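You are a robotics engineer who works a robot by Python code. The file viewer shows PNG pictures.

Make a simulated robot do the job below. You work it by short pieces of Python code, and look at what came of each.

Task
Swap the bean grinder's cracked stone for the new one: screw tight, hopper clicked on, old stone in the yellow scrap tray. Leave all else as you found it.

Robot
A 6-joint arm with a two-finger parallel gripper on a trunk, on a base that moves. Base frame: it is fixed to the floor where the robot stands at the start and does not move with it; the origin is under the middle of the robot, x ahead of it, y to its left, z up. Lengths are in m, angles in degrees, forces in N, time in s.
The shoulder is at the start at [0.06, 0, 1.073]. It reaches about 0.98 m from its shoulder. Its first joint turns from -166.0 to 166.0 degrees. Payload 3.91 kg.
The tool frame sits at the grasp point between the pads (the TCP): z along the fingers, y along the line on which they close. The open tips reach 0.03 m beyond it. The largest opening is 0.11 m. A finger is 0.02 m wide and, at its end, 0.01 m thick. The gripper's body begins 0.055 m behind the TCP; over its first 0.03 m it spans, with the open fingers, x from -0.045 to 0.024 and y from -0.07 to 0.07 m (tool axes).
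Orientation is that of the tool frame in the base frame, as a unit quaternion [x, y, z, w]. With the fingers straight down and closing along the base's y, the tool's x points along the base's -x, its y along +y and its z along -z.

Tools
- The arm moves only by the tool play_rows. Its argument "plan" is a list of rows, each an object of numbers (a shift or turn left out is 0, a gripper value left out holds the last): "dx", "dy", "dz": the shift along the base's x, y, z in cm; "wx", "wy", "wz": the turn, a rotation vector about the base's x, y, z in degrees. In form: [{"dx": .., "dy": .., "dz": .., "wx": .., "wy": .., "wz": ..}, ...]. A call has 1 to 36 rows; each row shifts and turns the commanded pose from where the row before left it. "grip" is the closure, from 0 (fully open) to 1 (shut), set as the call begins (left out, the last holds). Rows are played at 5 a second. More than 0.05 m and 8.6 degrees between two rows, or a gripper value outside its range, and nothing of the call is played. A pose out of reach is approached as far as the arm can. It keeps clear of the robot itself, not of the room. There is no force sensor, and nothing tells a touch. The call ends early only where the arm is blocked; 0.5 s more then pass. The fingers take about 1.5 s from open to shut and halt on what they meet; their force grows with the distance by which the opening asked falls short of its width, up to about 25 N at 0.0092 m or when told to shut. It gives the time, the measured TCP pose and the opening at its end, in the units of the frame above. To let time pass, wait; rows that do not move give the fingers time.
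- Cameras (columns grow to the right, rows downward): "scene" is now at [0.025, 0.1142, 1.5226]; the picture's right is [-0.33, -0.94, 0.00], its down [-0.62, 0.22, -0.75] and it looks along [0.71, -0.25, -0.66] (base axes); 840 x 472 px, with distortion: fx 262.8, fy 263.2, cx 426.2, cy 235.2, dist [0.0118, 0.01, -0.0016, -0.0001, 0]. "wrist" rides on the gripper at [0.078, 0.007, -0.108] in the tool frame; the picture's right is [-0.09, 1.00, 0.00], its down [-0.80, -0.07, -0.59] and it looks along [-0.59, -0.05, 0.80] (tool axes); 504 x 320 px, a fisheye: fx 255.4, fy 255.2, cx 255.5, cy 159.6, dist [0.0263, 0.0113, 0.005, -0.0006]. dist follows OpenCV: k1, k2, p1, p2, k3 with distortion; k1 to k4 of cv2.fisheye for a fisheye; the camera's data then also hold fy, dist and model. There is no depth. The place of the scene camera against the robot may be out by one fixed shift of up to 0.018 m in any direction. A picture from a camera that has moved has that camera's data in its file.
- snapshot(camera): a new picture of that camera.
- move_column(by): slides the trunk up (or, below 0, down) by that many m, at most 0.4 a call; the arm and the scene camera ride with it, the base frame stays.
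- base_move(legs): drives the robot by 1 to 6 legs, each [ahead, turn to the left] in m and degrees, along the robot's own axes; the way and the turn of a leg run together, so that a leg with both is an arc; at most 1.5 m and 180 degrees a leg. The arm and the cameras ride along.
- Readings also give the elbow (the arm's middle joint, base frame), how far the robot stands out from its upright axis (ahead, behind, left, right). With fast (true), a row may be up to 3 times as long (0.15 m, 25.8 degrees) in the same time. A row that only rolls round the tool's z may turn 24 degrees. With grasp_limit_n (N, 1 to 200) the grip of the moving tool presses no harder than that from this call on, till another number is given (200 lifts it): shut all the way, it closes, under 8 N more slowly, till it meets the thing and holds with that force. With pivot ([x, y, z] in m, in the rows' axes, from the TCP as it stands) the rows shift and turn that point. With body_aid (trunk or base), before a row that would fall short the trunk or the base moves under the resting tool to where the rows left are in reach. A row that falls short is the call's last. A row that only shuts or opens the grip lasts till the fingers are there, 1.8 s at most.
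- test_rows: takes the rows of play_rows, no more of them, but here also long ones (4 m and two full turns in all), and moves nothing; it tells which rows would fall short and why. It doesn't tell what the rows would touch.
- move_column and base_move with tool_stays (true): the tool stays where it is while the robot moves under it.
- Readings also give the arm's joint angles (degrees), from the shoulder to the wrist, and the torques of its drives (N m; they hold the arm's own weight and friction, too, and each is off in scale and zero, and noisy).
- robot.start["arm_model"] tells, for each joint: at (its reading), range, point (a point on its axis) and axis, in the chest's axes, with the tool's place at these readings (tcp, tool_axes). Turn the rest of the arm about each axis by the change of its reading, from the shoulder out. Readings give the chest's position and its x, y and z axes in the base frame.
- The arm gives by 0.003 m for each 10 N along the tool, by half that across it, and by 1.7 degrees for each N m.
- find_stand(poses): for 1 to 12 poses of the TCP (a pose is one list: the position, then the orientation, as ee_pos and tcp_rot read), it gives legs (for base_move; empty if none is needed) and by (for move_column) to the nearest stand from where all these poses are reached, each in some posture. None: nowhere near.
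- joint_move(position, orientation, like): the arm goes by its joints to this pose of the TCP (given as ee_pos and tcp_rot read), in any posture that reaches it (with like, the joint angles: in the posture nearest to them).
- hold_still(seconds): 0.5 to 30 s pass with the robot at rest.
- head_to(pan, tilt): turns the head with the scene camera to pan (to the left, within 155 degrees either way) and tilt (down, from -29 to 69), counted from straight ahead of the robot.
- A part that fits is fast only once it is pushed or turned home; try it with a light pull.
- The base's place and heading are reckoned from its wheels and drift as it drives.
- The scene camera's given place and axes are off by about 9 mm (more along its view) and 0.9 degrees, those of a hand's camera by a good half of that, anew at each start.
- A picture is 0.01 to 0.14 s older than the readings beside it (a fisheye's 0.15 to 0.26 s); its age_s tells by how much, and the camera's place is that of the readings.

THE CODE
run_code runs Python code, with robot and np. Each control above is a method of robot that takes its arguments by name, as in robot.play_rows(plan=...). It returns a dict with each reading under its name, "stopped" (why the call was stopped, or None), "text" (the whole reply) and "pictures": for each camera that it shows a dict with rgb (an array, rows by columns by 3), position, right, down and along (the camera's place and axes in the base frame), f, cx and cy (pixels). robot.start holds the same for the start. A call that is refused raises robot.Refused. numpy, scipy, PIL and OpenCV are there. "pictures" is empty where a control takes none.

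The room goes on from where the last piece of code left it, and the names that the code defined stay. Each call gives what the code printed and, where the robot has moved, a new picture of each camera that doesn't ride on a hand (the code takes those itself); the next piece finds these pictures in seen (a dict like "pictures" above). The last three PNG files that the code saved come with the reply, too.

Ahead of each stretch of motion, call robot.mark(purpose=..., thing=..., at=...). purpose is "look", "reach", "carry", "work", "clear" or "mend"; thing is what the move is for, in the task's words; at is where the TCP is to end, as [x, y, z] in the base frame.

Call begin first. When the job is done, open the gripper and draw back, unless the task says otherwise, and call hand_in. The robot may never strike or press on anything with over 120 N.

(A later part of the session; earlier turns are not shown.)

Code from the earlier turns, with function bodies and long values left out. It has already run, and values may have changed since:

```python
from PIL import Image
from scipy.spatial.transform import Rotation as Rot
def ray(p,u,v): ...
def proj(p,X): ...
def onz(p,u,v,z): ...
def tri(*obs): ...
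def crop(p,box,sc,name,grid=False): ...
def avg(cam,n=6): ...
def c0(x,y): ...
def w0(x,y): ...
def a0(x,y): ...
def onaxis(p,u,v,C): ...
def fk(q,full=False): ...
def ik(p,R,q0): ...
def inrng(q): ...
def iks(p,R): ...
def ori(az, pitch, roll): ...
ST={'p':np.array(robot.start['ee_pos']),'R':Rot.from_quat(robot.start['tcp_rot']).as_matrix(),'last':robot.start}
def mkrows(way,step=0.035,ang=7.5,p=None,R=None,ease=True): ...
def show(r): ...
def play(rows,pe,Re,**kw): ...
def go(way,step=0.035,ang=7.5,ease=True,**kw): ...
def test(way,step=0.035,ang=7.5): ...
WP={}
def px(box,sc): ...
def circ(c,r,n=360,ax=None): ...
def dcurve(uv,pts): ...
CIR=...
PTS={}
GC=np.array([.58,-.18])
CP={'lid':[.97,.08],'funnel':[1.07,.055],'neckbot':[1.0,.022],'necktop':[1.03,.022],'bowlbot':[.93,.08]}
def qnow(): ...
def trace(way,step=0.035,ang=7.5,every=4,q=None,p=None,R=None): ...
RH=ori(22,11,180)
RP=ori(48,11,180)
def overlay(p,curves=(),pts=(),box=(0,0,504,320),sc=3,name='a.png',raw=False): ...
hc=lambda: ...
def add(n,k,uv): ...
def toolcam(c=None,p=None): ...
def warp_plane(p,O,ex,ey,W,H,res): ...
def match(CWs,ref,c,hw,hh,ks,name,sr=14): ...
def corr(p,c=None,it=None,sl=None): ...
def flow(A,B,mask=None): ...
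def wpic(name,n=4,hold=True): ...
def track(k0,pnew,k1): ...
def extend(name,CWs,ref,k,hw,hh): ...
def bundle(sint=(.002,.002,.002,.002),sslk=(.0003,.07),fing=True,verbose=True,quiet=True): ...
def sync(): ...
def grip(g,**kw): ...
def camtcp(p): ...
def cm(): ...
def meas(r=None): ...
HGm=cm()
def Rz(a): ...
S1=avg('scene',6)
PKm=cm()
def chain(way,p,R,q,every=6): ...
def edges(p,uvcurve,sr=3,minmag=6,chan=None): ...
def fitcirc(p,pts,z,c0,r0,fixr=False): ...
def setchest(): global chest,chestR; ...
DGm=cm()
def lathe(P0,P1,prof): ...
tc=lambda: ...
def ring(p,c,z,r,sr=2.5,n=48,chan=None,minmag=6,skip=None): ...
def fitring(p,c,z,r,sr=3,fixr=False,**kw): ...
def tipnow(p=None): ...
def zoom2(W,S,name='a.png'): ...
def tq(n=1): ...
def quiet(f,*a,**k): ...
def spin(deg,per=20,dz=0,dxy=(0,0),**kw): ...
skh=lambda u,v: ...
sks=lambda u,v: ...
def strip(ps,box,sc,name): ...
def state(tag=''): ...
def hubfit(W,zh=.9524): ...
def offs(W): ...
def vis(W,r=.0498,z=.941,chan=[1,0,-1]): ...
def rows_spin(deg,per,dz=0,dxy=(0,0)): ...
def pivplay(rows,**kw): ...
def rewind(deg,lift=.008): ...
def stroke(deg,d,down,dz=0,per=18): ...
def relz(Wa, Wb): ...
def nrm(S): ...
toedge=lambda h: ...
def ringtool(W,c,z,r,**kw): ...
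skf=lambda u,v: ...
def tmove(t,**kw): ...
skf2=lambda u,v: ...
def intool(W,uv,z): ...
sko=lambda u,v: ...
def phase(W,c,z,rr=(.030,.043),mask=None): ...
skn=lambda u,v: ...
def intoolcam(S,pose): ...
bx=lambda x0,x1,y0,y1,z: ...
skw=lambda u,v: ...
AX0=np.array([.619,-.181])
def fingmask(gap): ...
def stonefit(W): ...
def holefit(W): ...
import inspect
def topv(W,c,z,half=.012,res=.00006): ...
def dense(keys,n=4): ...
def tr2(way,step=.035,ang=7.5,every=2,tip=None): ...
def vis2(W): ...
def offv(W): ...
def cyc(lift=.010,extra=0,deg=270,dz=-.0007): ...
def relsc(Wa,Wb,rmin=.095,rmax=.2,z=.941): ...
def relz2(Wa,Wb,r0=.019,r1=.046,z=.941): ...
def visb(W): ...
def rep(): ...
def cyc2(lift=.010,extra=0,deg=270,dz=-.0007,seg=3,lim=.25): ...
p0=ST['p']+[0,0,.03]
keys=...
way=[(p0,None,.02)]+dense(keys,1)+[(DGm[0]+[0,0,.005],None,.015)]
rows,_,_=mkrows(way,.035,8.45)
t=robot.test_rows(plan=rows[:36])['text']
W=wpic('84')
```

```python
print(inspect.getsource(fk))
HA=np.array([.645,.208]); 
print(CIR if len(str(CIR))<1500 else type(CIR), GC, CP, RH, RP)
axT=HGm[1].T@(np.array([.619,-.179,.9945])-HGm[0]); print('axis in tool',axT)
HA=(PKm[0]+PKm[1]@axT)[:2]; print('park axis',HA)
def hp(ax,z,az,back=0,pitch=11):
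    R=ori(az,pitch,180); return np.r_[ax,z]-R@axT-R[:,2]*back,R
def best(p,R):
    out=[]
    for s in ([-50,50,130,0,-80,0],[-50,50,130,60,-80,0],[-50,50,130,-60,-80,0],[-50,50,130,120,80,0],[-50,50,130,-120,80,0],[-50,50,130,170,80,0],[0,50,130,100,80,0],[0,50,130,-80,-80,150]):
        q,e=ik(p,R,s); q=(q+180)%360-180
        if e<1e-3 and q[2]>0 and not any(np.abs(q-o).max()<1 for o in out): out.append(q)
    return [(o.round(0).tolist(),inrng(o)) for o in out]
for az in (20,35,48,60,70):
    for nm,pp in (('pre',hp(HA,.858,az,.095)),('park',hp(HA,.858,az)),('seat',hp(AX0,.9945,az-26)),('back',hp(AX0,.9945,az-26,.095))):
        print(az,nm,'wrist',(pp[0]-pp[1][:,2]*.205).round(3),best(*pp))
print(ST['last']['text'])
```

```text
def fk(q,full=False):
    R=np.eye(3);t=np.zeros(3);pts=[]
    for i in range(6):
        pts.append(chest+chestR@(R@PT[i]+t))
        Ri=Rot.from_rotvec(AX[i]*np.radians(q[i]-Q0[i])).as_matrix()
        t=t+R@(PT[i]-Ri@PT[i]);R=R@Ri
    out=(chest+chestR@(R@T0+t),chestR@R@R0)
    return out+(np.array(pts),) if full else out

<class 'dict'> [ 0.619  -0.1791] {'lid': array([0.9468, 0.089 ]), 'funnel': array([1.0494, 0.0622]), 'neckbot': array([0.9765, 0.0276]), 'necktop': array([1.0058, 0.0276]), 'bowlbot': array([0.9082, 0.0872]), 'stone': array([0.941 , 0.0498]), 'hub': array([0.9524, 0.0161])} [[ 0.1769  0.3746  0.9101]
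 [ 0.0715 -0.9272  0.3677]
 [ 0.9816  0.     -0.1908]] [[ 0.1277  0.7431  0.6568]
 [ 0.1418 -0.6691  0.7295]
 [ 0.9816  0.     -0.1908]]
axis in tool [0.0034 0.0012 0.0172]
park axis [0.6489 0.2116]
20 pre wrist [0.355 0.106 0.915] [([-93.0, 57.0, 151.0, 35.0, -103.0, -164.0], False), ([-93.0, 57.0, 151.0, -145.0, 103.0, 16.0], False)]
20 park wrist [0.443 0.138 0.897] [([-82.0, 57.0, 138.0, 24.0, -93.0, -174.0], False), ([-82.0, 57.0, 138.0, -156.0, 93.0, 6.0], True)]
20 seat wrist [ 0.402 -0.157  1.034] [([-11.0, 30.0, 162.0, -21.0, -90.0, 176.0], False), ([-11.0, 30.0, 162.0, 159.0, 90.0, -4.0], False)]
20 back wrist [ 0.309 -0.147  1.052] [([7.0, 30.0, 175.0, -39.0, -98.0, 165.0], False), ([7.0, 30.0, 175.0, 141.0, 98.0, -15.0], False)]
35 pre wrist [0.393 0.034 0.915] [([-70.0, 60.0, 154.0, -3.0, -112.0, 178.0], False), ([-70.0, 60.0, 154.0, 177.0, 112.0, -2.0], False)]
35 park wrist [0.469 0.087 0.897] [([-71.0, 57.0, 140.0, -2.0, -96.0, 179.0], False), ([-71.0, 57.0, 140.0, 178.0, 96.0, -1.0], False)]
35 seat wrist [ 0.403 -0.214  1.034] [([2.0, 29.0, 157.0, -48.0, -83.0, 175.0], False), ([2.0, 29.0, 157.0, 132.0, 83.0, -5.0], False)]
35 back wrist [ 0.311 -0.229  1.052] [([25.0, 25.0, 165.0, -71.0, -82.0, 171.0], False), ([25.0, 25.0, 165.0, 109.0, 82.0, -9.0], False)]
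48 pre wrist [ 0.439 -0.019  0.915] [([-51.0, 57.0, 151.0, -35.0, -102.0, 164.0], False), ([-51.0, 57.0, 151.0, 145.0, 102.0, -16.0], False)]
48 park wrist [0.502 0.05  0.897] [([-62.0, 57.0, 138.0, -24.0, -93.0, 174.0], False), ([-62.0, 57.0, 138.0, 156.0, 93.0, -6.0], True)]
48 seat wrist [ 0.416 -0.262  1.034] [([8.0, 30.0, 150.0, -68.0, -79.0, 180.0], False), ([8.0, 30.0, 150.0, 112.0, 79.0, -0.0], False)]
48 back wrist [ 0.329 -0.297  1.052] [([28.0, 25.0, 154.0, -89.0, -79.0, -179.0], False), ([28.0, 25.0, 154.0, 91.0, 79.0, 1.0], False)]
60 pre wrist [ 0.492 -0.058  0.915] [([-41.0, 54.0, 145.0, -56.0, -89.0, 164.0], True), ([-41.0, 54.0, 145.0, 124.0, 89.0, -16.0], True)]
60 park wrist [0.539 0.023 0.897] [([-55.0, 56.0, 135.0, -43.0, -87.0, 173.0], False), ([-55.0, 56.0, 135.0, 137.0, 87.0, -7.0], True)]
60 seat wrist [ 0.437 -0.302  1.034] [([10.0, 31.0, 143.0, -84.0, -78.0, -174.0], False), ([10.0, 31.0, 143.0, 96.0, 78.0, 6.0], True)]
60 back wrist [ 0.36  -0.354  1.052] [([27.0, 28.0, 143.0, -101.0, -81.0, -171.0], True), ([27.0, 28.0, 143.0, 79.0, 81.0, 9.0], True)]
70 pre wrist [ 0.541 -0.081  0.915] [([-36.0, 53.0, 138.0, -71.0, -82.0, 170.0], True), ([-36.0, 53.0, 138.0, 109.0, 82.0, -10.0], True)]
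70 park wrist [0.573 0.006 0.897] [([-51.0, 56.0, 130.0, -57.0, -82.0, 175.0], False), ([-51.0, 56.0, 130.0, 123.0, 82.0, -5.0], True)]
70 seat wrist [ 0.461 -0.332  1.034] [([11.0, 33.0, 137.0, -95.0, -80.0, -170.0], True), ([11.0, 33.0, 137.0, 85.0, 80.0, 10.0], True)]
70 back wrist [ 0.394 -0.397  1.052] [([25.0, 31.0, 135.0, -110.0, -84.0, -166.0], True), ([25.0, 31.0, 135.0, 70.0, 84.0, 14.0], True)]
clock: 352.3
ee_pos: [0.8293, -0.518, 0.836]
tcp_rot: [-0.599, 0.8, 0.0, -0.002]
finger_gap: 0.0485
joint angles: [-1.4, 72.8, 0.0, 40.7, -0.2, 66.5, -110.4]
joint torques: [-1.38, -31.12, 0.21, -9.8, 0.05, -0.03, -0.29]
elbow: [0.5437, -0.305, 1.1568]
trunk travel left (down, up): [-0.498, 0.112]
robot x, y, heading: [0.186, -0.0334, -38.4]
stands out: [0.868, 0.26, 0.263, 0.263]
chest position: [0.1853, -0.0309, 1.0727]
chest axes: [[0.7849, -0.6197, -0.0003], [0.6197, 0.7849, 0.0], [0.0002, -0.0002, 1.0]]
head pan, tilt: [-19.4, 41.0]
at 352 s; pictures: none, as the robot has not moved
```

```python
print({k:np.round(v,3) for k,v in PTS.items()})
ST['p']=cm()[0]
AZ=58
pre,RA=hp(HA,.858,AZ,.085)
p0=ST['p']+[0,0,.05]
keys=[[*p0,AZ,90,AZ-73.7],[.70,-.47,1.0,AZ,86,10],[.60,-.27,1.07,AZ,68,65],[.575,-.09,1.06,AZ,45,120],[*(pre+[-.005,-.03,.10]),AZ,20,170],[*(pre+[0,0,.04]),AZ,11,180]]
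way=[(p0,None,.025)]+dense(keys,2)+[(pre+[0,0,.004],RA,.02)]
def tr3(way,step=.035,ang=7.5,every=2):
    rows,pe,Re=mkrows(way,step,ang); q=qnow(); p=ST['p'].copy(); R=ST['R']
    for i,r in enumerate(rows):
        p=p+np.array([r['dx'],r['dy'],r['dz']])/100;R=Rot.from_rotvec(np.radians([r['wx'],r['wy'],r['wz']])).as_matrix()@R
        q,e=ik(p,R,q); P=fk(q,True)[2]; w=P[4]
        if i%every==0 or i==len(rows)-1 or not inrng(q) or e>1e-3: print(i,p.round(3),q.round(0),inrng(q),'wrist',w.round(3),'r',round(np.hypot(*(w[:2]-AX0)),3),'cam',(p+R@[.078,0,-.108]).round(3),'elb',P[2].round(2))
    return rows
rows=tr3(way,.042,8.3); print(len(rows), robot.test_rows(plan=rows[:36])['text'])
```

```text
{'block': array([ 0.49 , -0.303,  0.81 ]), 'footR': array([ 0.609, -0.264,  0.802]), 'newhole': array([0.618, 0.01 , 0.823]), 'dtip': array([ 0.784, -0.666,  0.806]), 'cardTL': array([0.904, 0.014, 1.066]), 'cardTR': array([ 0.853, -0.402,  1.064]), 'cardBR': array([ 0.703, -0.382,  0.802]), 'arr3': array([ 0.808, -0.32 ,  0.968]), 'arr2': array([ 0.831, -0.186,  0.975]), 'trayFL': array([ 0.702, -0.482,  0.834]), 'trayFR': array([ 0.609, -0.626,  0.842]), 'trayNL': array([ 0.581, -0.411,  0.831]), 'dneck': array([ 0.81 , -0.569,  0.813]), 'spout': array([ 0.593, -0.304,  0.906]), 'p6': array([ 0.746, -0.301,  0.858]), 'tabFL': array([0.524, 0.386, 0.801]), 'scr3': array([ 0.809, -0.321,  0.985]), 'n3': array([ 0.848, -0.255,  1.023]), 'ic3': array([ 0.835, -0.369,  1.024]), 'n2': array([ 0.866, -0.132,  1.025]), 'der': array([ 0.875, -0.17 ,  1.05 ]), 'bean': array([ 0.896, -0.027,  1.051]), 'from': array([ 0.785, -0.275,  0.915]), 'ove': array([ 0.771, -0.358,  0.915]), 'p6s': array([ 0.737, -0.362,  0.859]), 'screw': array([ 0.619, -0.179,  0.954])}
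0 [ 0.83  -0.518  0.849] [  -1.   72.   40.   -0.   68. -111.] True wrist [ 0.83  -0.518  1.054] r 0.397 cam [ 0.808 -0.593  0.957] elb [ 0.54 -0.3   1.16]
2 [ 0.816 -0.513  0.899] [  -1.   65.   47.    0.   68. -108.] True wrist [ 0.815 -0.514  1.104] r 0.386 cam [ 0.79  -0.587  1.006] elb [ 0.53 -0.3   1.21]
4 [ 0.756 -0.491  0.951] [   1.   50.   68.    3.   62. -100.] True wrist [ 0.751 -0.498  1.156] r 0.343 cam [ 0.713 -0.561  1.056] elb [ 0.49 -0.28  1.3 ]
6 [ 0.698 -0.466  1.001] [  4.  39.  82.   5.  60. -91.] True wrist [ 0.69  -0.479  1.206] r 0.307 cam [ 0.64  -0.53   1.103] elb [ 0.44 -0.25  1.36]
8 [ 0.67  -0.409  1.021] [  3.  30.  94.  11.  58. -79.] True wrist [ 0.653 -0.439  1.223] r 0.26 cam [ 0.595 -0.465  1.117] elb [ 0.41 -0.22  1.4 ]
10 [ 0.641 -0.353  1.041] [  2.  22. 104.  17.  57. -66.] True wrist [ 0.615 -0.397  1.239] r 0.216 cam [ 0.553 -0.396  1.131] elb [ 0.37 -0.19  1.43]
12 [ 0.613 -0.296  1.061] [  1.  14. 114.  23.  57. -53.] True wrist [ 0.578 -0.355  1.254] r 0.179 cam [ 0.518 -0.326  1.149] elb [ 0.34 -0.16  1.45]
14 [ 0.596 -0.243  1.069] [ -0.   9. 121.  30.  57. -41.] True wrist [ 0.551 -0.319  1.254] r 0.154 cam [ 0.498 -0.261  1.157] elb [ 0.31 -0.13  1.46]
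16 [ 0.589 -0.194  1.066] [ -3.   6. 128.  39.  56. -31.] True wrist [ 0.533 -0.286  1.24 ] r 0.136 cam [ 0.493 -0.203  1.157] elb [ 0.3  -0.12  1.47]
18 [ 0.583 -0.144  1.063] [ -6.   4. 134.  48.  55. -21.] True wrist [ 0.518 -0.253  1.224] r 0.124 cam [ 0.491 -0.15   1.16 ] elb [ 0.28 -0.1   1.47]
20 [ 0.576 -0.095  1.06 ] [ -9.   2. 140.  59.  54. -12.] True wrist [ 0.5   -0.217  1.207] r 0.124 cam [ 0.492 -0.1    1.164] elb [ 0.27 -0.09  1.47]
22 [ 0.579 -0.041  1.037] [-16.   5. 146.  76.  53.  -9.] True wrist [ 0.496 -0.178  1.165] r 0.123 cam [ 0.504 -0.055  1.147] elb [ 0.3  -0.1   1.47]
23 [ 0.581 -0.014  1.025] [-20.   8. 148.  86.  53. -10.] False wrist [ 0.493 -0.157  1.142] r 0.128 cam [ 0.51  -0.034  1.136] elb [ 0.32 -0.1   1.47]
24 [0.583 0.014 1.012] [-24.  12. 150.  96.  55. -11.] False wrist [ 0.491 -0.136  1.118] r 0.136 cam [ 0.517 -0.014  1.125] elb [ 0.35 -0.1   1.46]
25 [0.585 0.041 1.   ] [-28.  16. 151. 105.  59. -11.] False wrist [ 0.491 -0.114  1.094] r 0.145 cam [0.525 0.004 1.112] elb [ 0.38 -0.09  1.45]
26 [0.587 0.069 0.987] [-33.  22. 152. 114.  64. -11.] False wrist [ 0.49  -0.092  1.07 ] r 0.157 cam [0.532 0.022 1.099] elb [ 0.41 -0.08  1.43]
27 [0.589 0.096 0.975] [-38.  27. 152. 122.  70. -10.] False wrist [ 0.487 -0.067  1.045] r 0.174 cam [0.538 0.04  1.084] elb [ 0.45 -0.07  1.41]
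28 [0.592 0.114 0.939] [-41.  39. 150. 127.  81. -12.] False wrist [ 0.487 -0.054  0.991] r 0.183 cam [0.543 0.045 1.041] elb [ 0.51 -0.05  1.36]
29 [0.594 0.127 0.908] [-44.  48. 148. 129.  89. -13.] False wrist [ 0.488 -0.044  0.947] r 0.19 cam [0.546 0.049 1.005] elb [ 0.55 -0.04  1.31]
30 [0.594 0.127 0.888] [-44.  52. 146. 129.  90. -14.] True wrist [ 0.488 -0.044  0.927] r 0.19 cam [0.546 0.049 0.985] elb [ 0.57 -0.04  1.29]
31 [0.594 0.127 0.878] [-44.  54. 145. 129.  91. -15.] True wrist [ 0.488 -0.044  0.917] r 0.19 cam [0.546 0.049 0.975] elb [ 0.58 -0.04  1.28]
32 would fall short: row 24, 25, 26, 27, 28, 29 (row 24: joint 3 at its end (1 is at the shoulder); short by 0.017 m and 4.0 degrees; another posture of the arm reaches the last pose; with body_aid the robot looks for a place from which the rows are in reach)
at 352 s; pictures: scene
```

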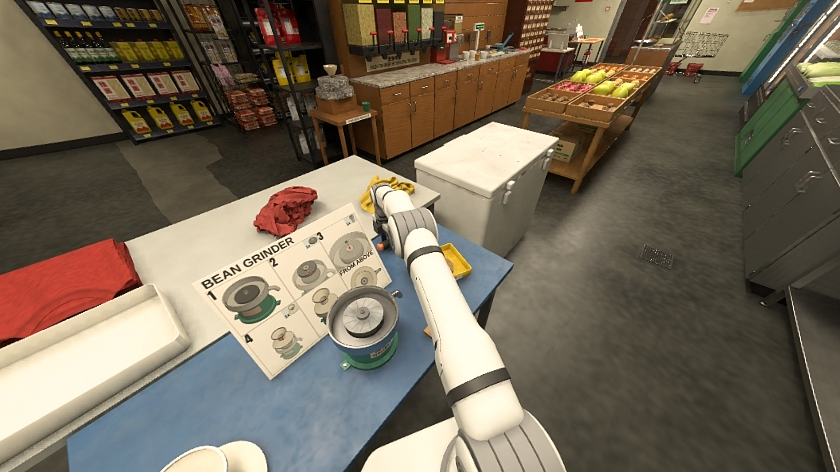

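```python
AZ=48
pre,RA=hp(HA,.858,AZ,.095); print(pre)
bx=np.array([.1855,-.032]); hd=-38.4
Dw=pre+[-.01,-.02,.175]
D0=np.r_[bx+(Rz(hd)@Dw)[:2],Dw[2]]; a0=AZ+hd; print(D0,a0)
p0=ST['p']+[0,0,.05]
keys=[[*p0,a0,90,a0-73.7],[.74,-.50,.98,a0,80,-15],[.69,-.42,1.04,a0,52,70],[*D0,a0,15,180]]
way=[(p0,None,.025)]+dense(keys,4)
rows=tr3(way,.042,8.4); print(len(rows), robot.test_rows(plan=rows[:36])['text'])
```

```text
[0.574  0.1301 0.8761]
[ 0.6959 -0.296   1.0511] 9.600000000000001
0 [ 0.83  -0.518  0.849] [  -1.   72.   40.   -0.   68. -111.] True wrist [ 0.83  -0.518  1.054] r 0.397 cam [ 0.808 -0.593  0.957] elb [ 0.54 -0.3   1.16]
2 [ 0.823 -0.517  0.894] [  -1.   67.   44.    1.   68. -107.] True wrist [ 0.82  -0.517  1.099] r 0.392 cam [ 0.795 -0.59   1.001] elb [ 0.53 -0.3   1.2 ]
4 [ 0.793 -0.511  0.924] [  1.  58.  59.   4.  61. -94.] True wrist [ 0.779 -0.513  1.129] r 0.369 cam [ 0.74  -0.575  1.028] elb [ 0.51 -0.29  1.26]
6 [ 0.764 -0.505  0.955] [  3.  50.  69.   7.  57. -82.] True wrist [ 0.738 -0.509  1.159] r 0.349 cam [ 0.689 -0.555  1.054] elb [ 0.48 -0.28  1.3 ]
8 [ 0.738 -0.497  0.982] [  5.  44.  77.  11.  53. -71.] True wrist [ 0.7   -0.504  1.183] r 0.333 cam [ 0.647 -0.529  1.074] elb [ 0.45 -0.27  1.34]
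10 [ 0.729 -0.482  0.993] [  6.  39.  84.  17.  48. -60.] True wrist [ 0.673 -0.492  1.19 ] r 0.316 cam [ 0.625 -0.495  1.075] elb [ 0.43 -0.26  1.36]
12 [ 0.72  -0.468  1.004] [  7.  35.  90.  25.  45. -51.] True wrist [ 0.646 -0.481  1.195] r 0.301 cam [ 0.609 -0.461  1.078] elb [ 0.42 -0.25  1.38]
14 [ 0.711 -0.453  1.015] [  8.  32.  96.  34.  42. -44.] True wrist [ 0.62  -0.469  1.199] r 0.288 cam [ 0.599 -0.427  1.084] elb [ 0.4  -0.24  1.39]
16 [ 0.701 -0.438  1.026] [  9.  29. 101.  43.  40. -37.] True wrist [ 0.595 -0.456  1.201] r 0.276 cam [ 0.594 -0.395  1.093] elb [ 0.38 -0.23  1.41]
18 [ 0.692 -0.423  1.038] [ 10.  25. 106.  53.  39. -31.] True wrist [ 0.571 -0.444  1.202] r 0.268 cam [ 0.592 -0.368  1.105] elb [ 0.37 -0.22  1.42]
20 [ 0.691 -0.406  1.041] [ 10.  24. 111.  64.  40. -25.] True wrist [ 0.556 -0.431  1.193] r 0.258 cam [ 0.598 -0.345  1.115] elb [ 0.36 -0.21  1.43]
22 [ 0.691 -0.389  1.043] [ 10.  23. 115.  75.  40. -20.] True wrist [ 0.543 -0.414  1.182] r 0.245 cam [ 0.607 -0.325  1.124] elb [ 0.36 -0.21  1.43]
24 [ 0.692 -0.371  1.044] [  9.  22. 119.  85.  43. -14.] True wrist [ 0.532 -0.4    1.169] r 0.236 cam [ 0.614 -0.313  1.135] elb [ 0.35 -0.21  1.43]
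26 [ 0.693 -0.353  1.046] [  9.  22. 123.  95.  46.  -7.] True wrist [ 0.522 -0.383  1.155] r 0.224 cam [ 0.619 -0.305  1.145] elb [ 0.35 -0.2   1.43]
28 [ 0.694 -0.336  1.048] [  8.  22. 126. 103.  50.   1.] True wrist [ 0.514 -0.368  1.14 ] r 0.214 cam [ 0.62  -0.304  1.153] elb [ 0.36 -0.2   1.43]
30 [ 0.695 -0.318  1.049] [  7.  22. 129. 110.  55.   9.] True wrist [ 0.507 -0.351  1.125] r 0.204 cam [ 0.618 -0.305  1.157] elb [ 0.36 -0.2   1.43]
32 [ 0.696 -0.3    1.051] [  6.  23. 132. 117.  61.  19.] True wrist [ 0.502 -0.334  1.108] r 0.193 cam [ 0.614 -0.309  1.156] elb [ 0.37 -0.2   1.43]
33 [ 0.696 -0.296  1.051] [  6.  23. 133. 119.  62.  21.] True wrist [ 0.501 -0.329  1.104] r 0.19 cam [ 0.613 -0.31   1.154] elb [ 0.37 -0.2   1.43]
34 every row is in reach
at 352 s; pictures: scene
```

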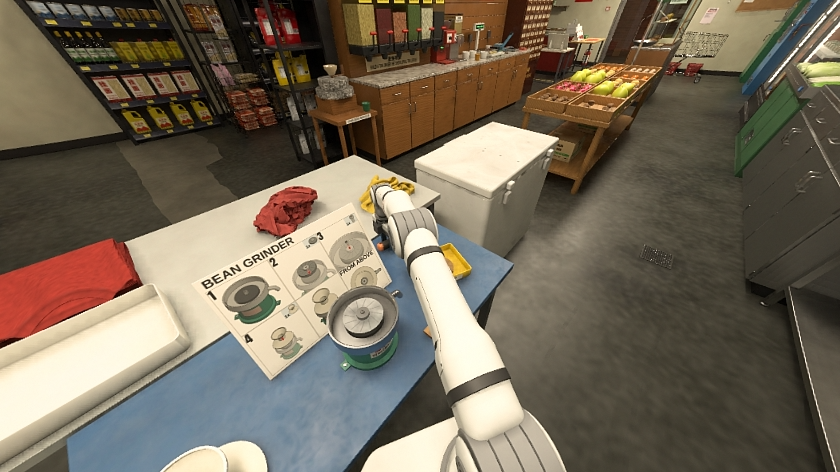

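```python
robot.mark(purpose="clear",thing="screwdriver",at=[float(x) for x in D0])
r=go(way,.042,8.4)
W=wpic('85'); Image.fromarray(W['rgb']).resize((1008,640),Image.BICUBIC).save('w.png')
S=avg('scene',6); crop(S,(300,180,520,380),6,'a.png')
print(ST['last']['text'])
```

```text
t 359.7 stop None pos [ 0.6944 -0.2948  1.0499] err mm [-1.5  1.3 -1.1] rot err [ 0.36 -0.09 -0.19] gap 0.0485 
   q [5.8, 22.8, 0.0, 133.6, 118.5, 62.4, 21.7] tau [-1.12, -15.44, 0.07, -6.75, 0.27, 1.15, -0.38]
clock: 360.2
ee_pos: [0.6956, -0.2952, 1.052]
tcp_rot: [0.789, 0.065, 0.608, -0.053]
finger_gap: 0.0485
joint angles: [5.8, 22.8, 0.0, 133.6, 118.5, 62.4, 21.6]
joint torques: [-1.43, -15.61, -0.15, -6.39, 0.36, 1.01, -0.39]
elbow: [0.3661, -0.2015, 1.4254]
trunk travel left (down, up): [-0.498, 0.112]
robot x, y, heading: [0.186, -0.0334, -38.4]
stands out: [0.611, 0.26, 0.263, 0.263]
chest position: [0.1851, -0.0307, 1.0727]
chest axes: [[0.7849, -0.6197, -0.0001], [0.6197, 0.7849, 0.0], [0.0001, 0.0, 1.0]]
head pan, tilt: [-19.4, 41.0]
at 360 s; pictures: scene, w.png, a.png
```

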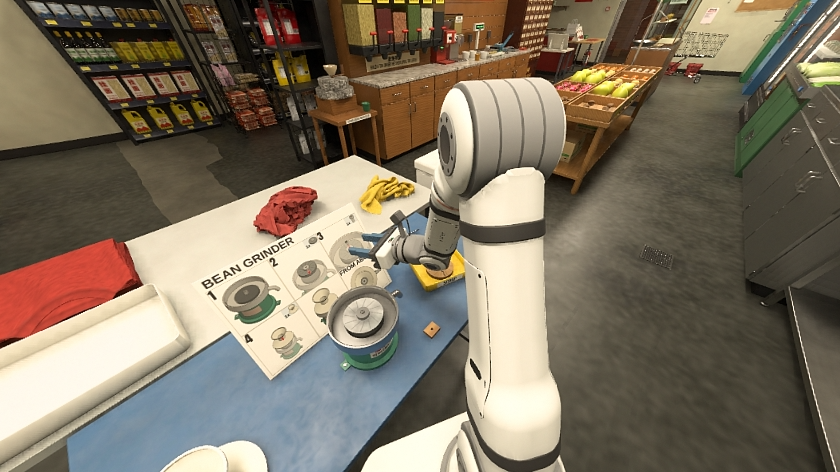

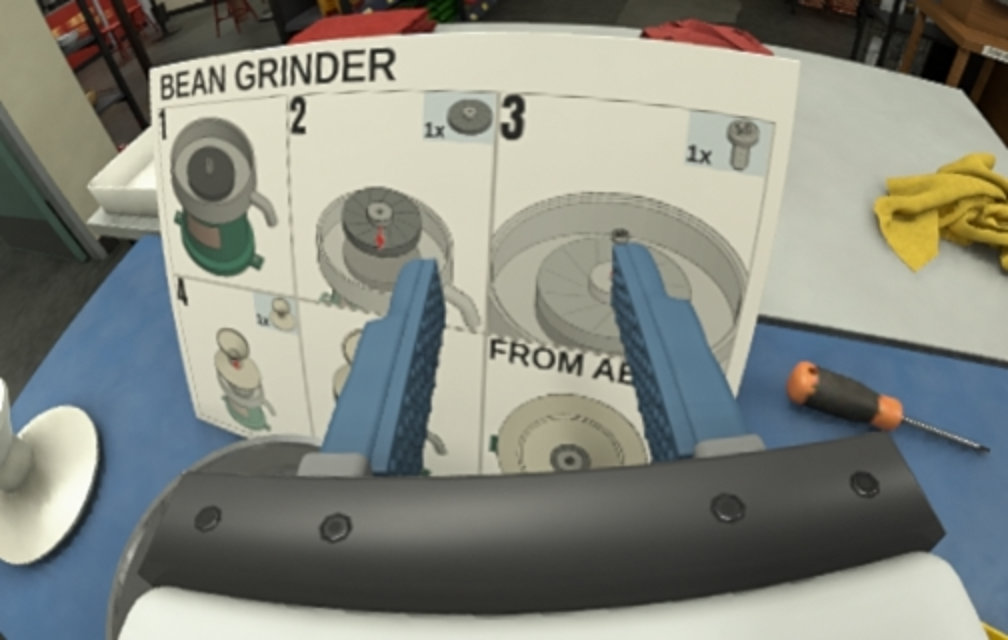

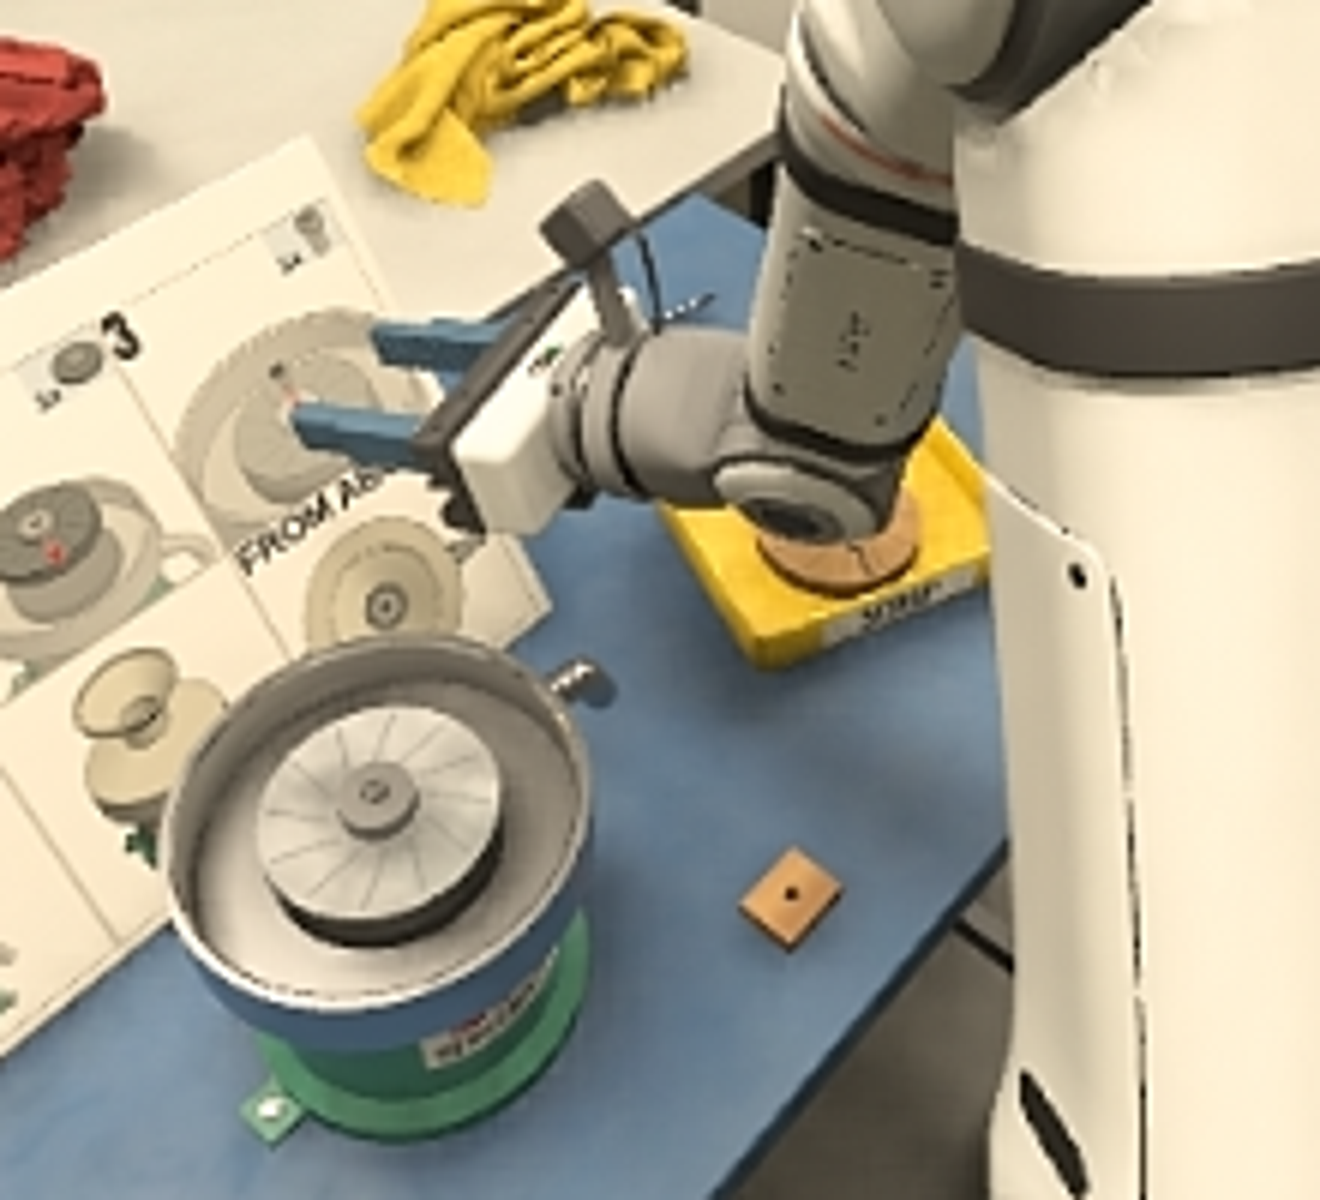

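```python
robot.mark(purpose="reach",thing="hopper",at=[float(x) for x in Dw])
r=robot.base_move(legs=[[-.18,38.2]]); ST['last']=r; print(r['text'])
setchest(); sync(); print(ST['p'],ST['R'][:,2])
W=wpic('86'); setchest(); Image.fromarray(W['rgb']).resize((1008,640),Image.BICUBIC).save('w.png')
S=avg('scene',8); S86=S
```

```text
clock: 363.0
ee_pos: [0.581, 0.1274, 1.0503]
tcp_rot: [0.728, 0.312, 0.559, -0.243]
finger_gap: 0.0485
joint angles: [5.8, 22.8, 0.0, 133.6, 118.5, 62.4, 21.6]
joint torques: [-1.04, -15.51, -0.18, -6.54, 0.32, 1.11, -0.3]
elbow: [0.2602, 0.005, 1.4264]
trunk travel left (down, up): [-0.498, 0.112]
robot x, y, heading: [0.0136, 0.0323, -0.8]
stands out: [0.611, 0.26, 0.263, 0.263]
chest position: [0.0151, 0.0298, 1.0732]
chest axes: [[0.9998, -0.0177, -0.0005], [0.0177, 0.9998, 0.0], [0.0005, 0.0, 1.0]]
head pan, tilt: [-19.4, 41.0]
[0.58   0.1288 1.0499] [ 0.6614  0.7051 -0.2557]
at 364 s; pictures: scene, w.png
```

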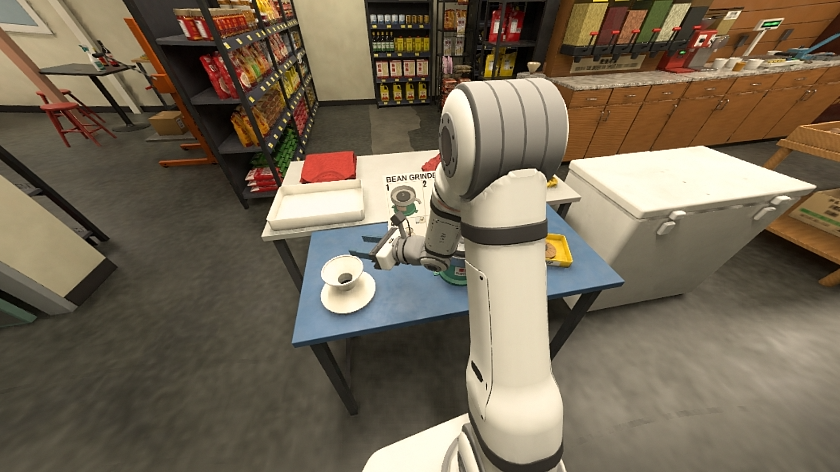

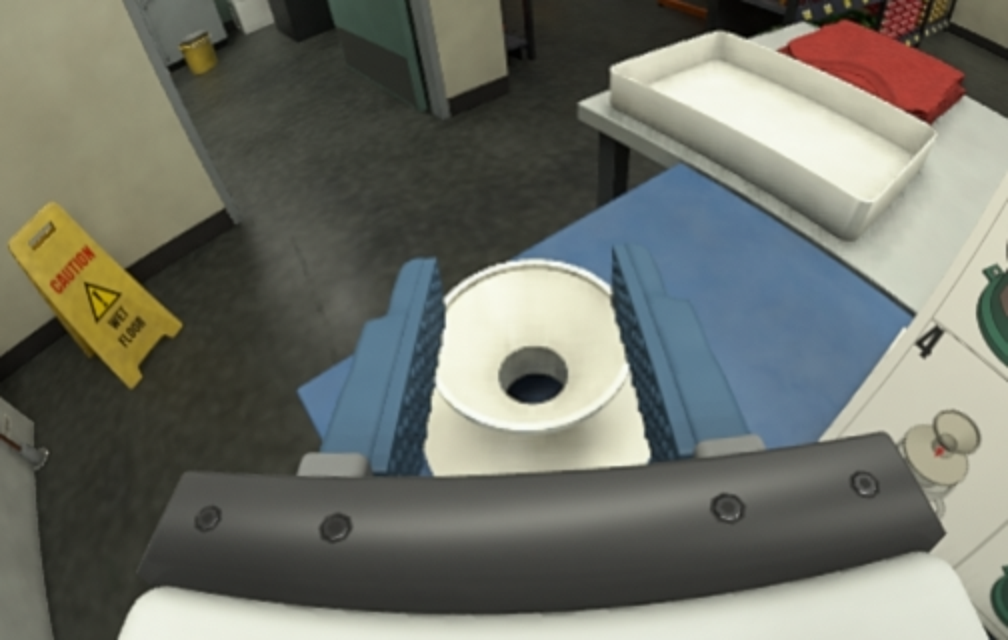

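```python
dz=PKm[0][2]-HGm[0][2]; ZF=1.0494+dz; print(ZF)
W=WP['86']
skf=lambda u,v: (u<225 and v<200) or (u>303 and v<200) or u<219 or u>316
for nm,p,kw in (('wrist',W,dict(skip=skf)),('scene',S86,{}),('scene S1',S1,{})):
    try:
        x,m,n=fitring(p,HA,ZF,.0622,sr=5,n=120,**kw); print(nm,x,m,n, fitring(p,x,ZF,.0622,fixr=True,n=120,**kw))
        if nm!='wrist': print('   lid',fitring(p,x,.9468+dz,.089,sr=2,fixr=True,n=120,chan=[1,0,-1]))
        else: xw=x
    except Exception as e: print(nm,e)
for k in ('8','9'):
    print(k,fitring(WP[k],HA,ZF+camtcp(WP[k])[0][2]-PKm[0][2],.0622,sr=8,n=120))
print('6',fitring(WP['6'],[.619,-.179],1.0494,.0622,sr=8,n=120))
overlay(W,[circ([*xw[:2],ZF],.0622),circ([*xw[:2],1.0058+dz],.0235)],[],box=(190,110,340,250),sc=6,name='a.png')
overlay(S86,[circ([*xw[:2],ZF],.0622),circ([*xw[:2],.9468+dz],.089)],[],box=(305,240,395,325),sc=10,name='b.png')
```

```text
0.9128153933345469
wrist [0.6502 0.2105 0.0623] 0.13 64 (array([0.6502, 0.2104, 0.0622]), np.float64(0.19), 64)
scene [0.6551 0.2106 0.0627] 0.1 115 (array([0.6554, 0.2108, 0.0622]), np.float64(0.2), 117)
   lid (array([0.6508, 0.2107, 0.089 ]), np.float64(0.2), 91)
scene S1 [0.6559 0.2141 0.0633] 0.19 115 (array([0.6565, 0.2145, 0.0622]), np.float64(0.27), 119)
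   lid (array([0.6519, 0.2154, 0.089 ]), np.float64(0.21), 59)
8 (array([0.6471, 0.2112, 0.0613]), np.float64(0.51), 119)
9 (array([0.6472, 0.211 , 0.0615]), np.float64(0.43), 117)
6 (array([ 0.6165, -0.1791,  0.061 ]), np.float64(0.27), 89)
at 364 s; pictures: a.png, b.png
```

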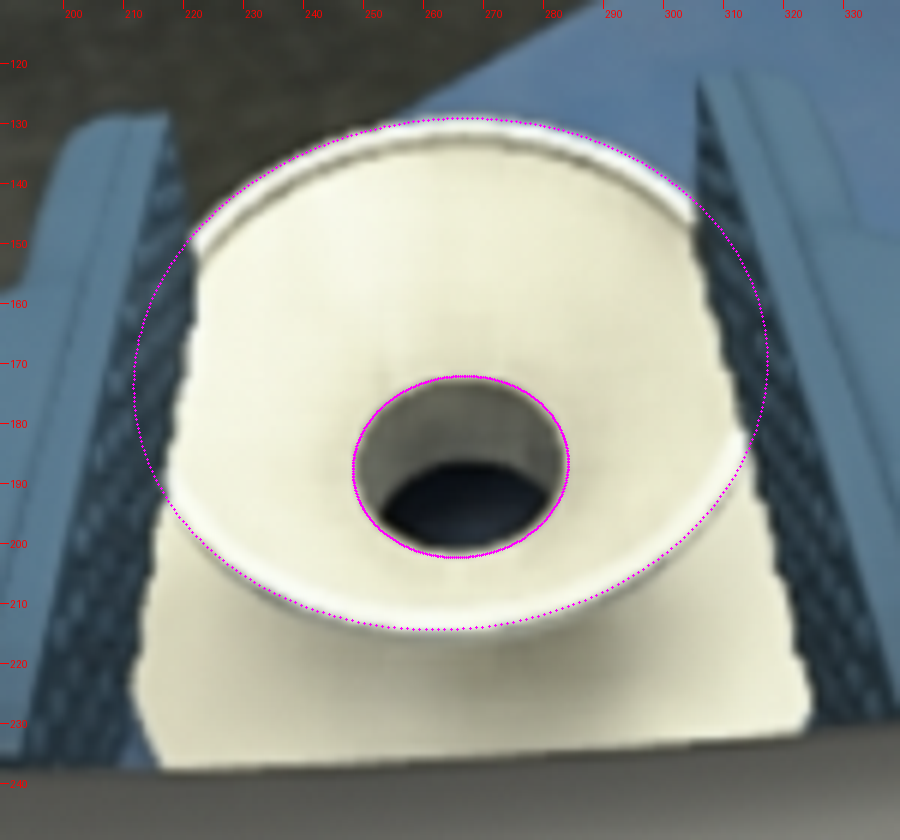

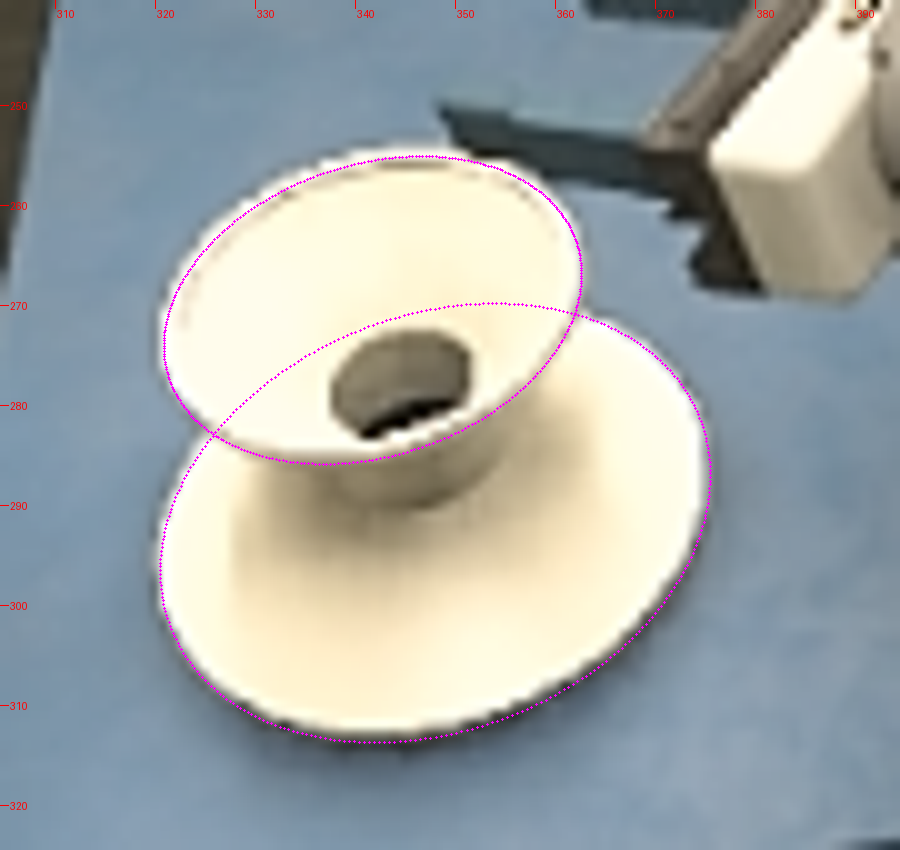

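```python
HA=np.array([.6503,.2105])
G,RA=hp(HA,PKm[0][2],48); pre=hp(HA,PKm[0][2],48,.095)[0]; print(G,pre)
way=[(pre+[-.004,-.004,.05],RA),(pre+RA[:,2]*.012+[0,0,.002],RA,.025),(G-RA[:,2]*.010,RA,.022)]
rows=tr3(way,.035,7.5,1); t=robot.test_rows(plan=rows)['text']; print(t); assert 'every row' in t
robot.mark(purpose="reach",thing="hopper",at=[float(x) for x in G])
r=go(way,grip=.28)
W=wpic('87'); print(cm()[0]-G)
strip([W,WP['9'],WP['5']],(90,0,420,320),2,'a.png')
def funtool(W):
    pc,Rc=camtcp(W); c=pc+Rc@axT
    return pc,Rc
print(fitring(W,HA,ZF,.0622,sr=8,n=120))
```

```text
[0.6377 0.1983 0.8578] [0.5753 0.129  0.876 ]
0 [0.579 0.128 1.034] [  6.  25. 134. 120.  64.  19.] True wrist [ 0.443 -0.017  1.085] r 0.24 cam [0.521 0.066 1.136] elb [0.28 0.   1.42]
1 [0.577 0.127 1.003] [  6.  31. 134. 121.  68.  13.] True wrist [ 0.441 -0.019  1.05 ] r 0.24 cam [0.518 0.063 1.104] elb [ 0.31 -0.    1.4 ]
2 [0.574 0.126 0.971] [  7.  36. 134. 122.  72.   9.] True wrist [ 0.439 -0.021  1.015] r 0.24 cam [0.515 0.061 1.071] elb [ 0.34 -0.01  1.37]
3 [0.572 0.125 0.94 ] [  7.  42. 133. 123.  76.   4.] True wrist [ 0.437 -0.024  0.98 ] r 0.24 cam [0.512 0.058 1.038] elb [ 0.37 -0.01  1.35]
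4 [0.574 0.128 0.914] [  7.  46. 131. 124.  78.   2.] True wrist [ 0.44  -0.022  0.953] r 0.24 cam [0.513 0.06  1.011] elb [ 0.39 -0.01  1.32]
5 [0.579 0.133 0.893] [  6.  50. 129. 125.  79.   1.] True wrist [ 0.445 -0.016  0.932] r 0.24 cam [0.518 0.066 0.99 ] elb [ 0.4  -0.01  1.3 ]
6 [0.586 0.141 0.875] [  5.  53. 127. 126.  79.  -0.] True wrist [ 0.451 -0.009  0.914] r 0.24 cam [0.525 0.073 0.972] elb [ 0.42 -0.01  1.28]
7 [0.599 0.155 0.871] [  2.  54. 125. 128.  78.   1.] True wrist [0.464 0.005 0.91 ] r 0.242 cam [0.538 0.087 0.968] elb [0.42 0.01 1.28]
8 [0.612 0.169 0.866] [  0.  55. 123. 130.  77.   2.] True wrist [0.477 0.02  0.905] r 0.246 cam [0.551 0.102 0.963] elb [0.42 0.02 1.27]
9 [0.625 0.184 0.862] [ -2.  56. 120. 132.  76.   3.] True wrist [0.49  0.034 0.901] r 0.251 cam [0.564 0.116 0.959] elb [0.43 0.03 1.27]
10 [0.631 0.191 0.86 ] [ -3.  56. 119. 133.  76.   4.] True wrist [0.497 0.041 0.899] r 0.254 cam [0.57  0.123 0.957] elb [0.43 0.04 1.26]
every row is in reach
t 366.3 stop None pos [0.631  0.1913 0.8603] err mm [-0.2  0.3  0.6] rot err [-0.06  0.12 -0.04] gap 0.0788 
   q [-2.8, 55.9, 0.0, 119.1, 132.9, 75.5, 3.7] tau [-0.56, -23.5, 0.38, -3.65, 0.07, 1.02, -0.26]
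[-0.0067 -0.0071  0.0024]
(array([0.6501, 0.2086, 0.0613]), np.float64(0.53), 118)
at 367 s; pictures: scene, a.png
```

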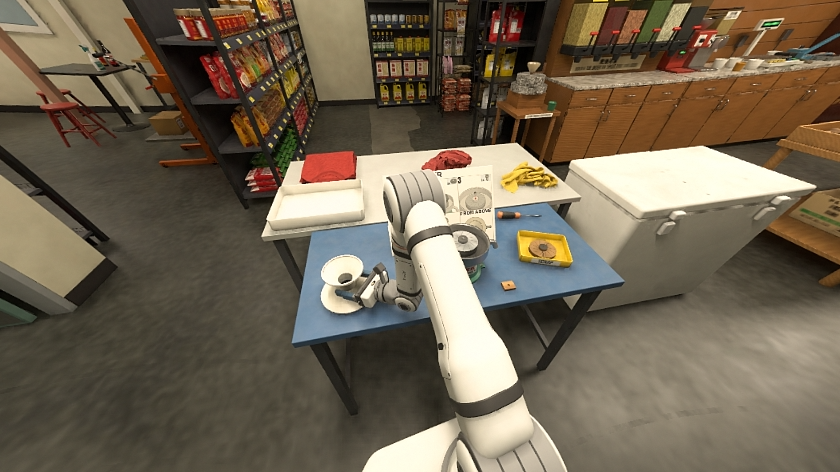

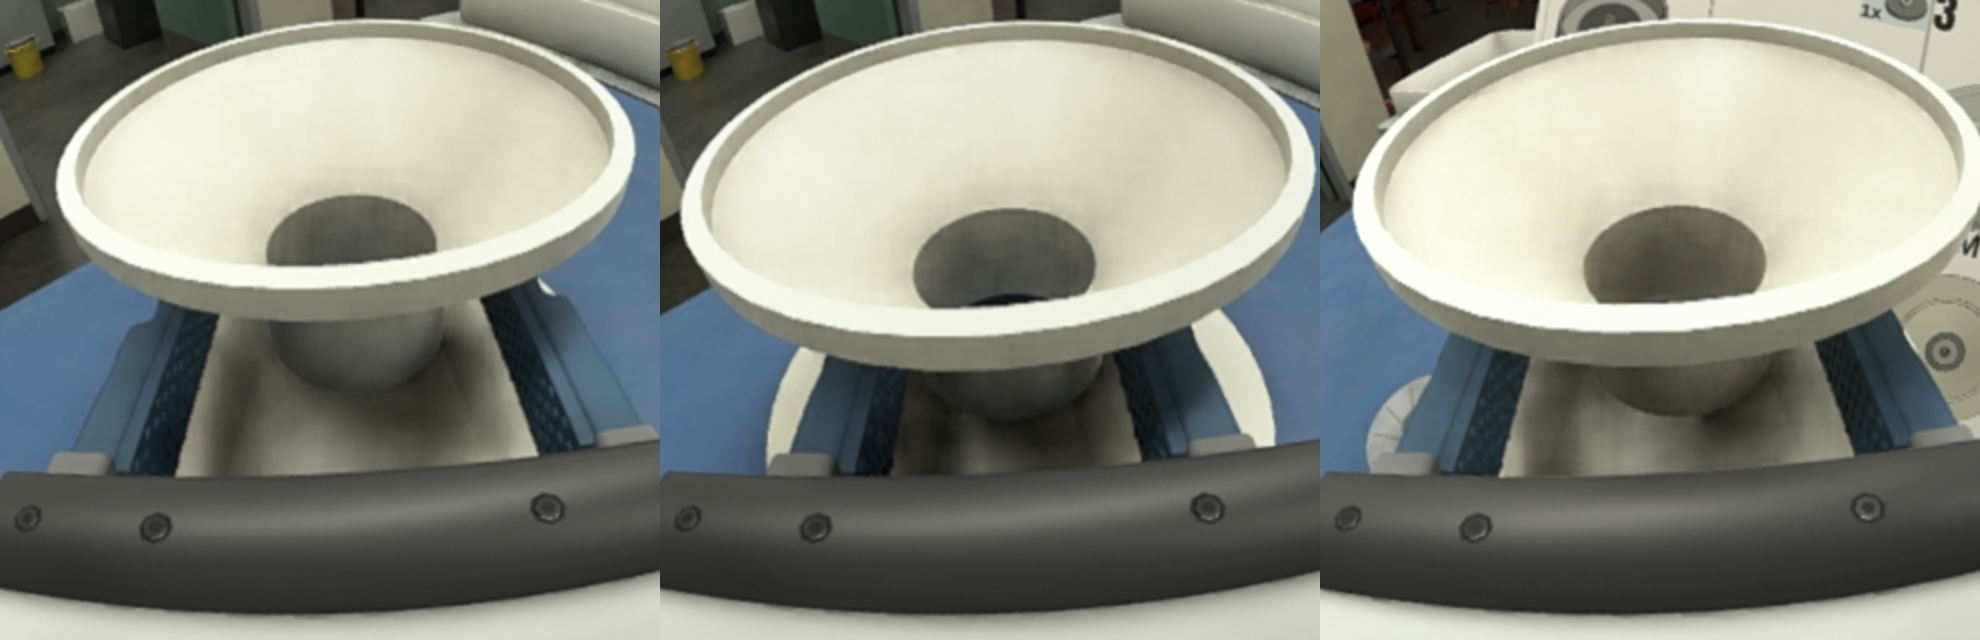

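```python
G2=np.array([.6393,.1969,.858])
r=go([(ST['p']+G2-cm()[0],None)],step=.006)
r=grip(1.0)
W=wpic('88'); print(cm()[0]-G2)
strip([W,WP['9'],WP['6']],(90,0,420,320),2,'a.png')
def hoptool(W):
    # funnel rim's centre in the tool frame
    pc,Rc=camtcp(W); c=pc+Rc@axT; z=pc[2]+1.0494-HGm[0][2]
    a,b,x,m,n=ringtool(W,c[:2],z,.0613,sr=4); return (a*1000).round(1),(b*1000).round(1),m,n
for k in ('88','9','8','7','6'): print(k,hoptool(WP[k]))
S=avg('scene',8); S88=S
```

```text
t 367.7 stop None pos [0.6405 0.1971 0.8583] err mm [1.  0.4 0.7] rot err [-0.05  0.11  0.02] gap 0.0788 
   q [-3.5, 56.6, 0.0, 117.4, 133.5, 74.7, 4.5] tau [-1.49, -22.42, -0.4, -4.35, 0.18, 1.06, -0.32]
t 369.0 stop None pos [0.6415 0.1963 0.858 ] err mm [ 2.1 -0.5  0.5] rot err [-0.12 -0.08 -0.01] gap 0.053 
   q [-3.5, 56.7, 0.0, 117.3, 133.4, 74.8, 4.5] tau [-0.87, -22.25, 0.37, -4.26, 0.19, 1.31, -0.38]
[ 0.0023 -0.0007 -0.    ]
88 (array([57.4,  0.3,  4.6]), array([57.1,  0.3,  6.1]), np.float64(0.32), 125)
9 (array([57.1,  0.4,  5.1]), array([57. ,  0.3,  5.5]), np.float64(0.38), 142)
8 (array([57. ,  0.2,  5. ]), array([57. ,  0.2,  5.2]), np.float64(0.38), 133)
7 (array([56.9,  0.4,  4.9]), array([56.9,  0.4,  4.9]), np.float64(0.33), 121)
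6 (array([56.7,  0.4,  4.8]), array([56.8,  0.4,  4.3]), np.float64(0.31), 99)
at 370 s; pictures: scene, a.png
```

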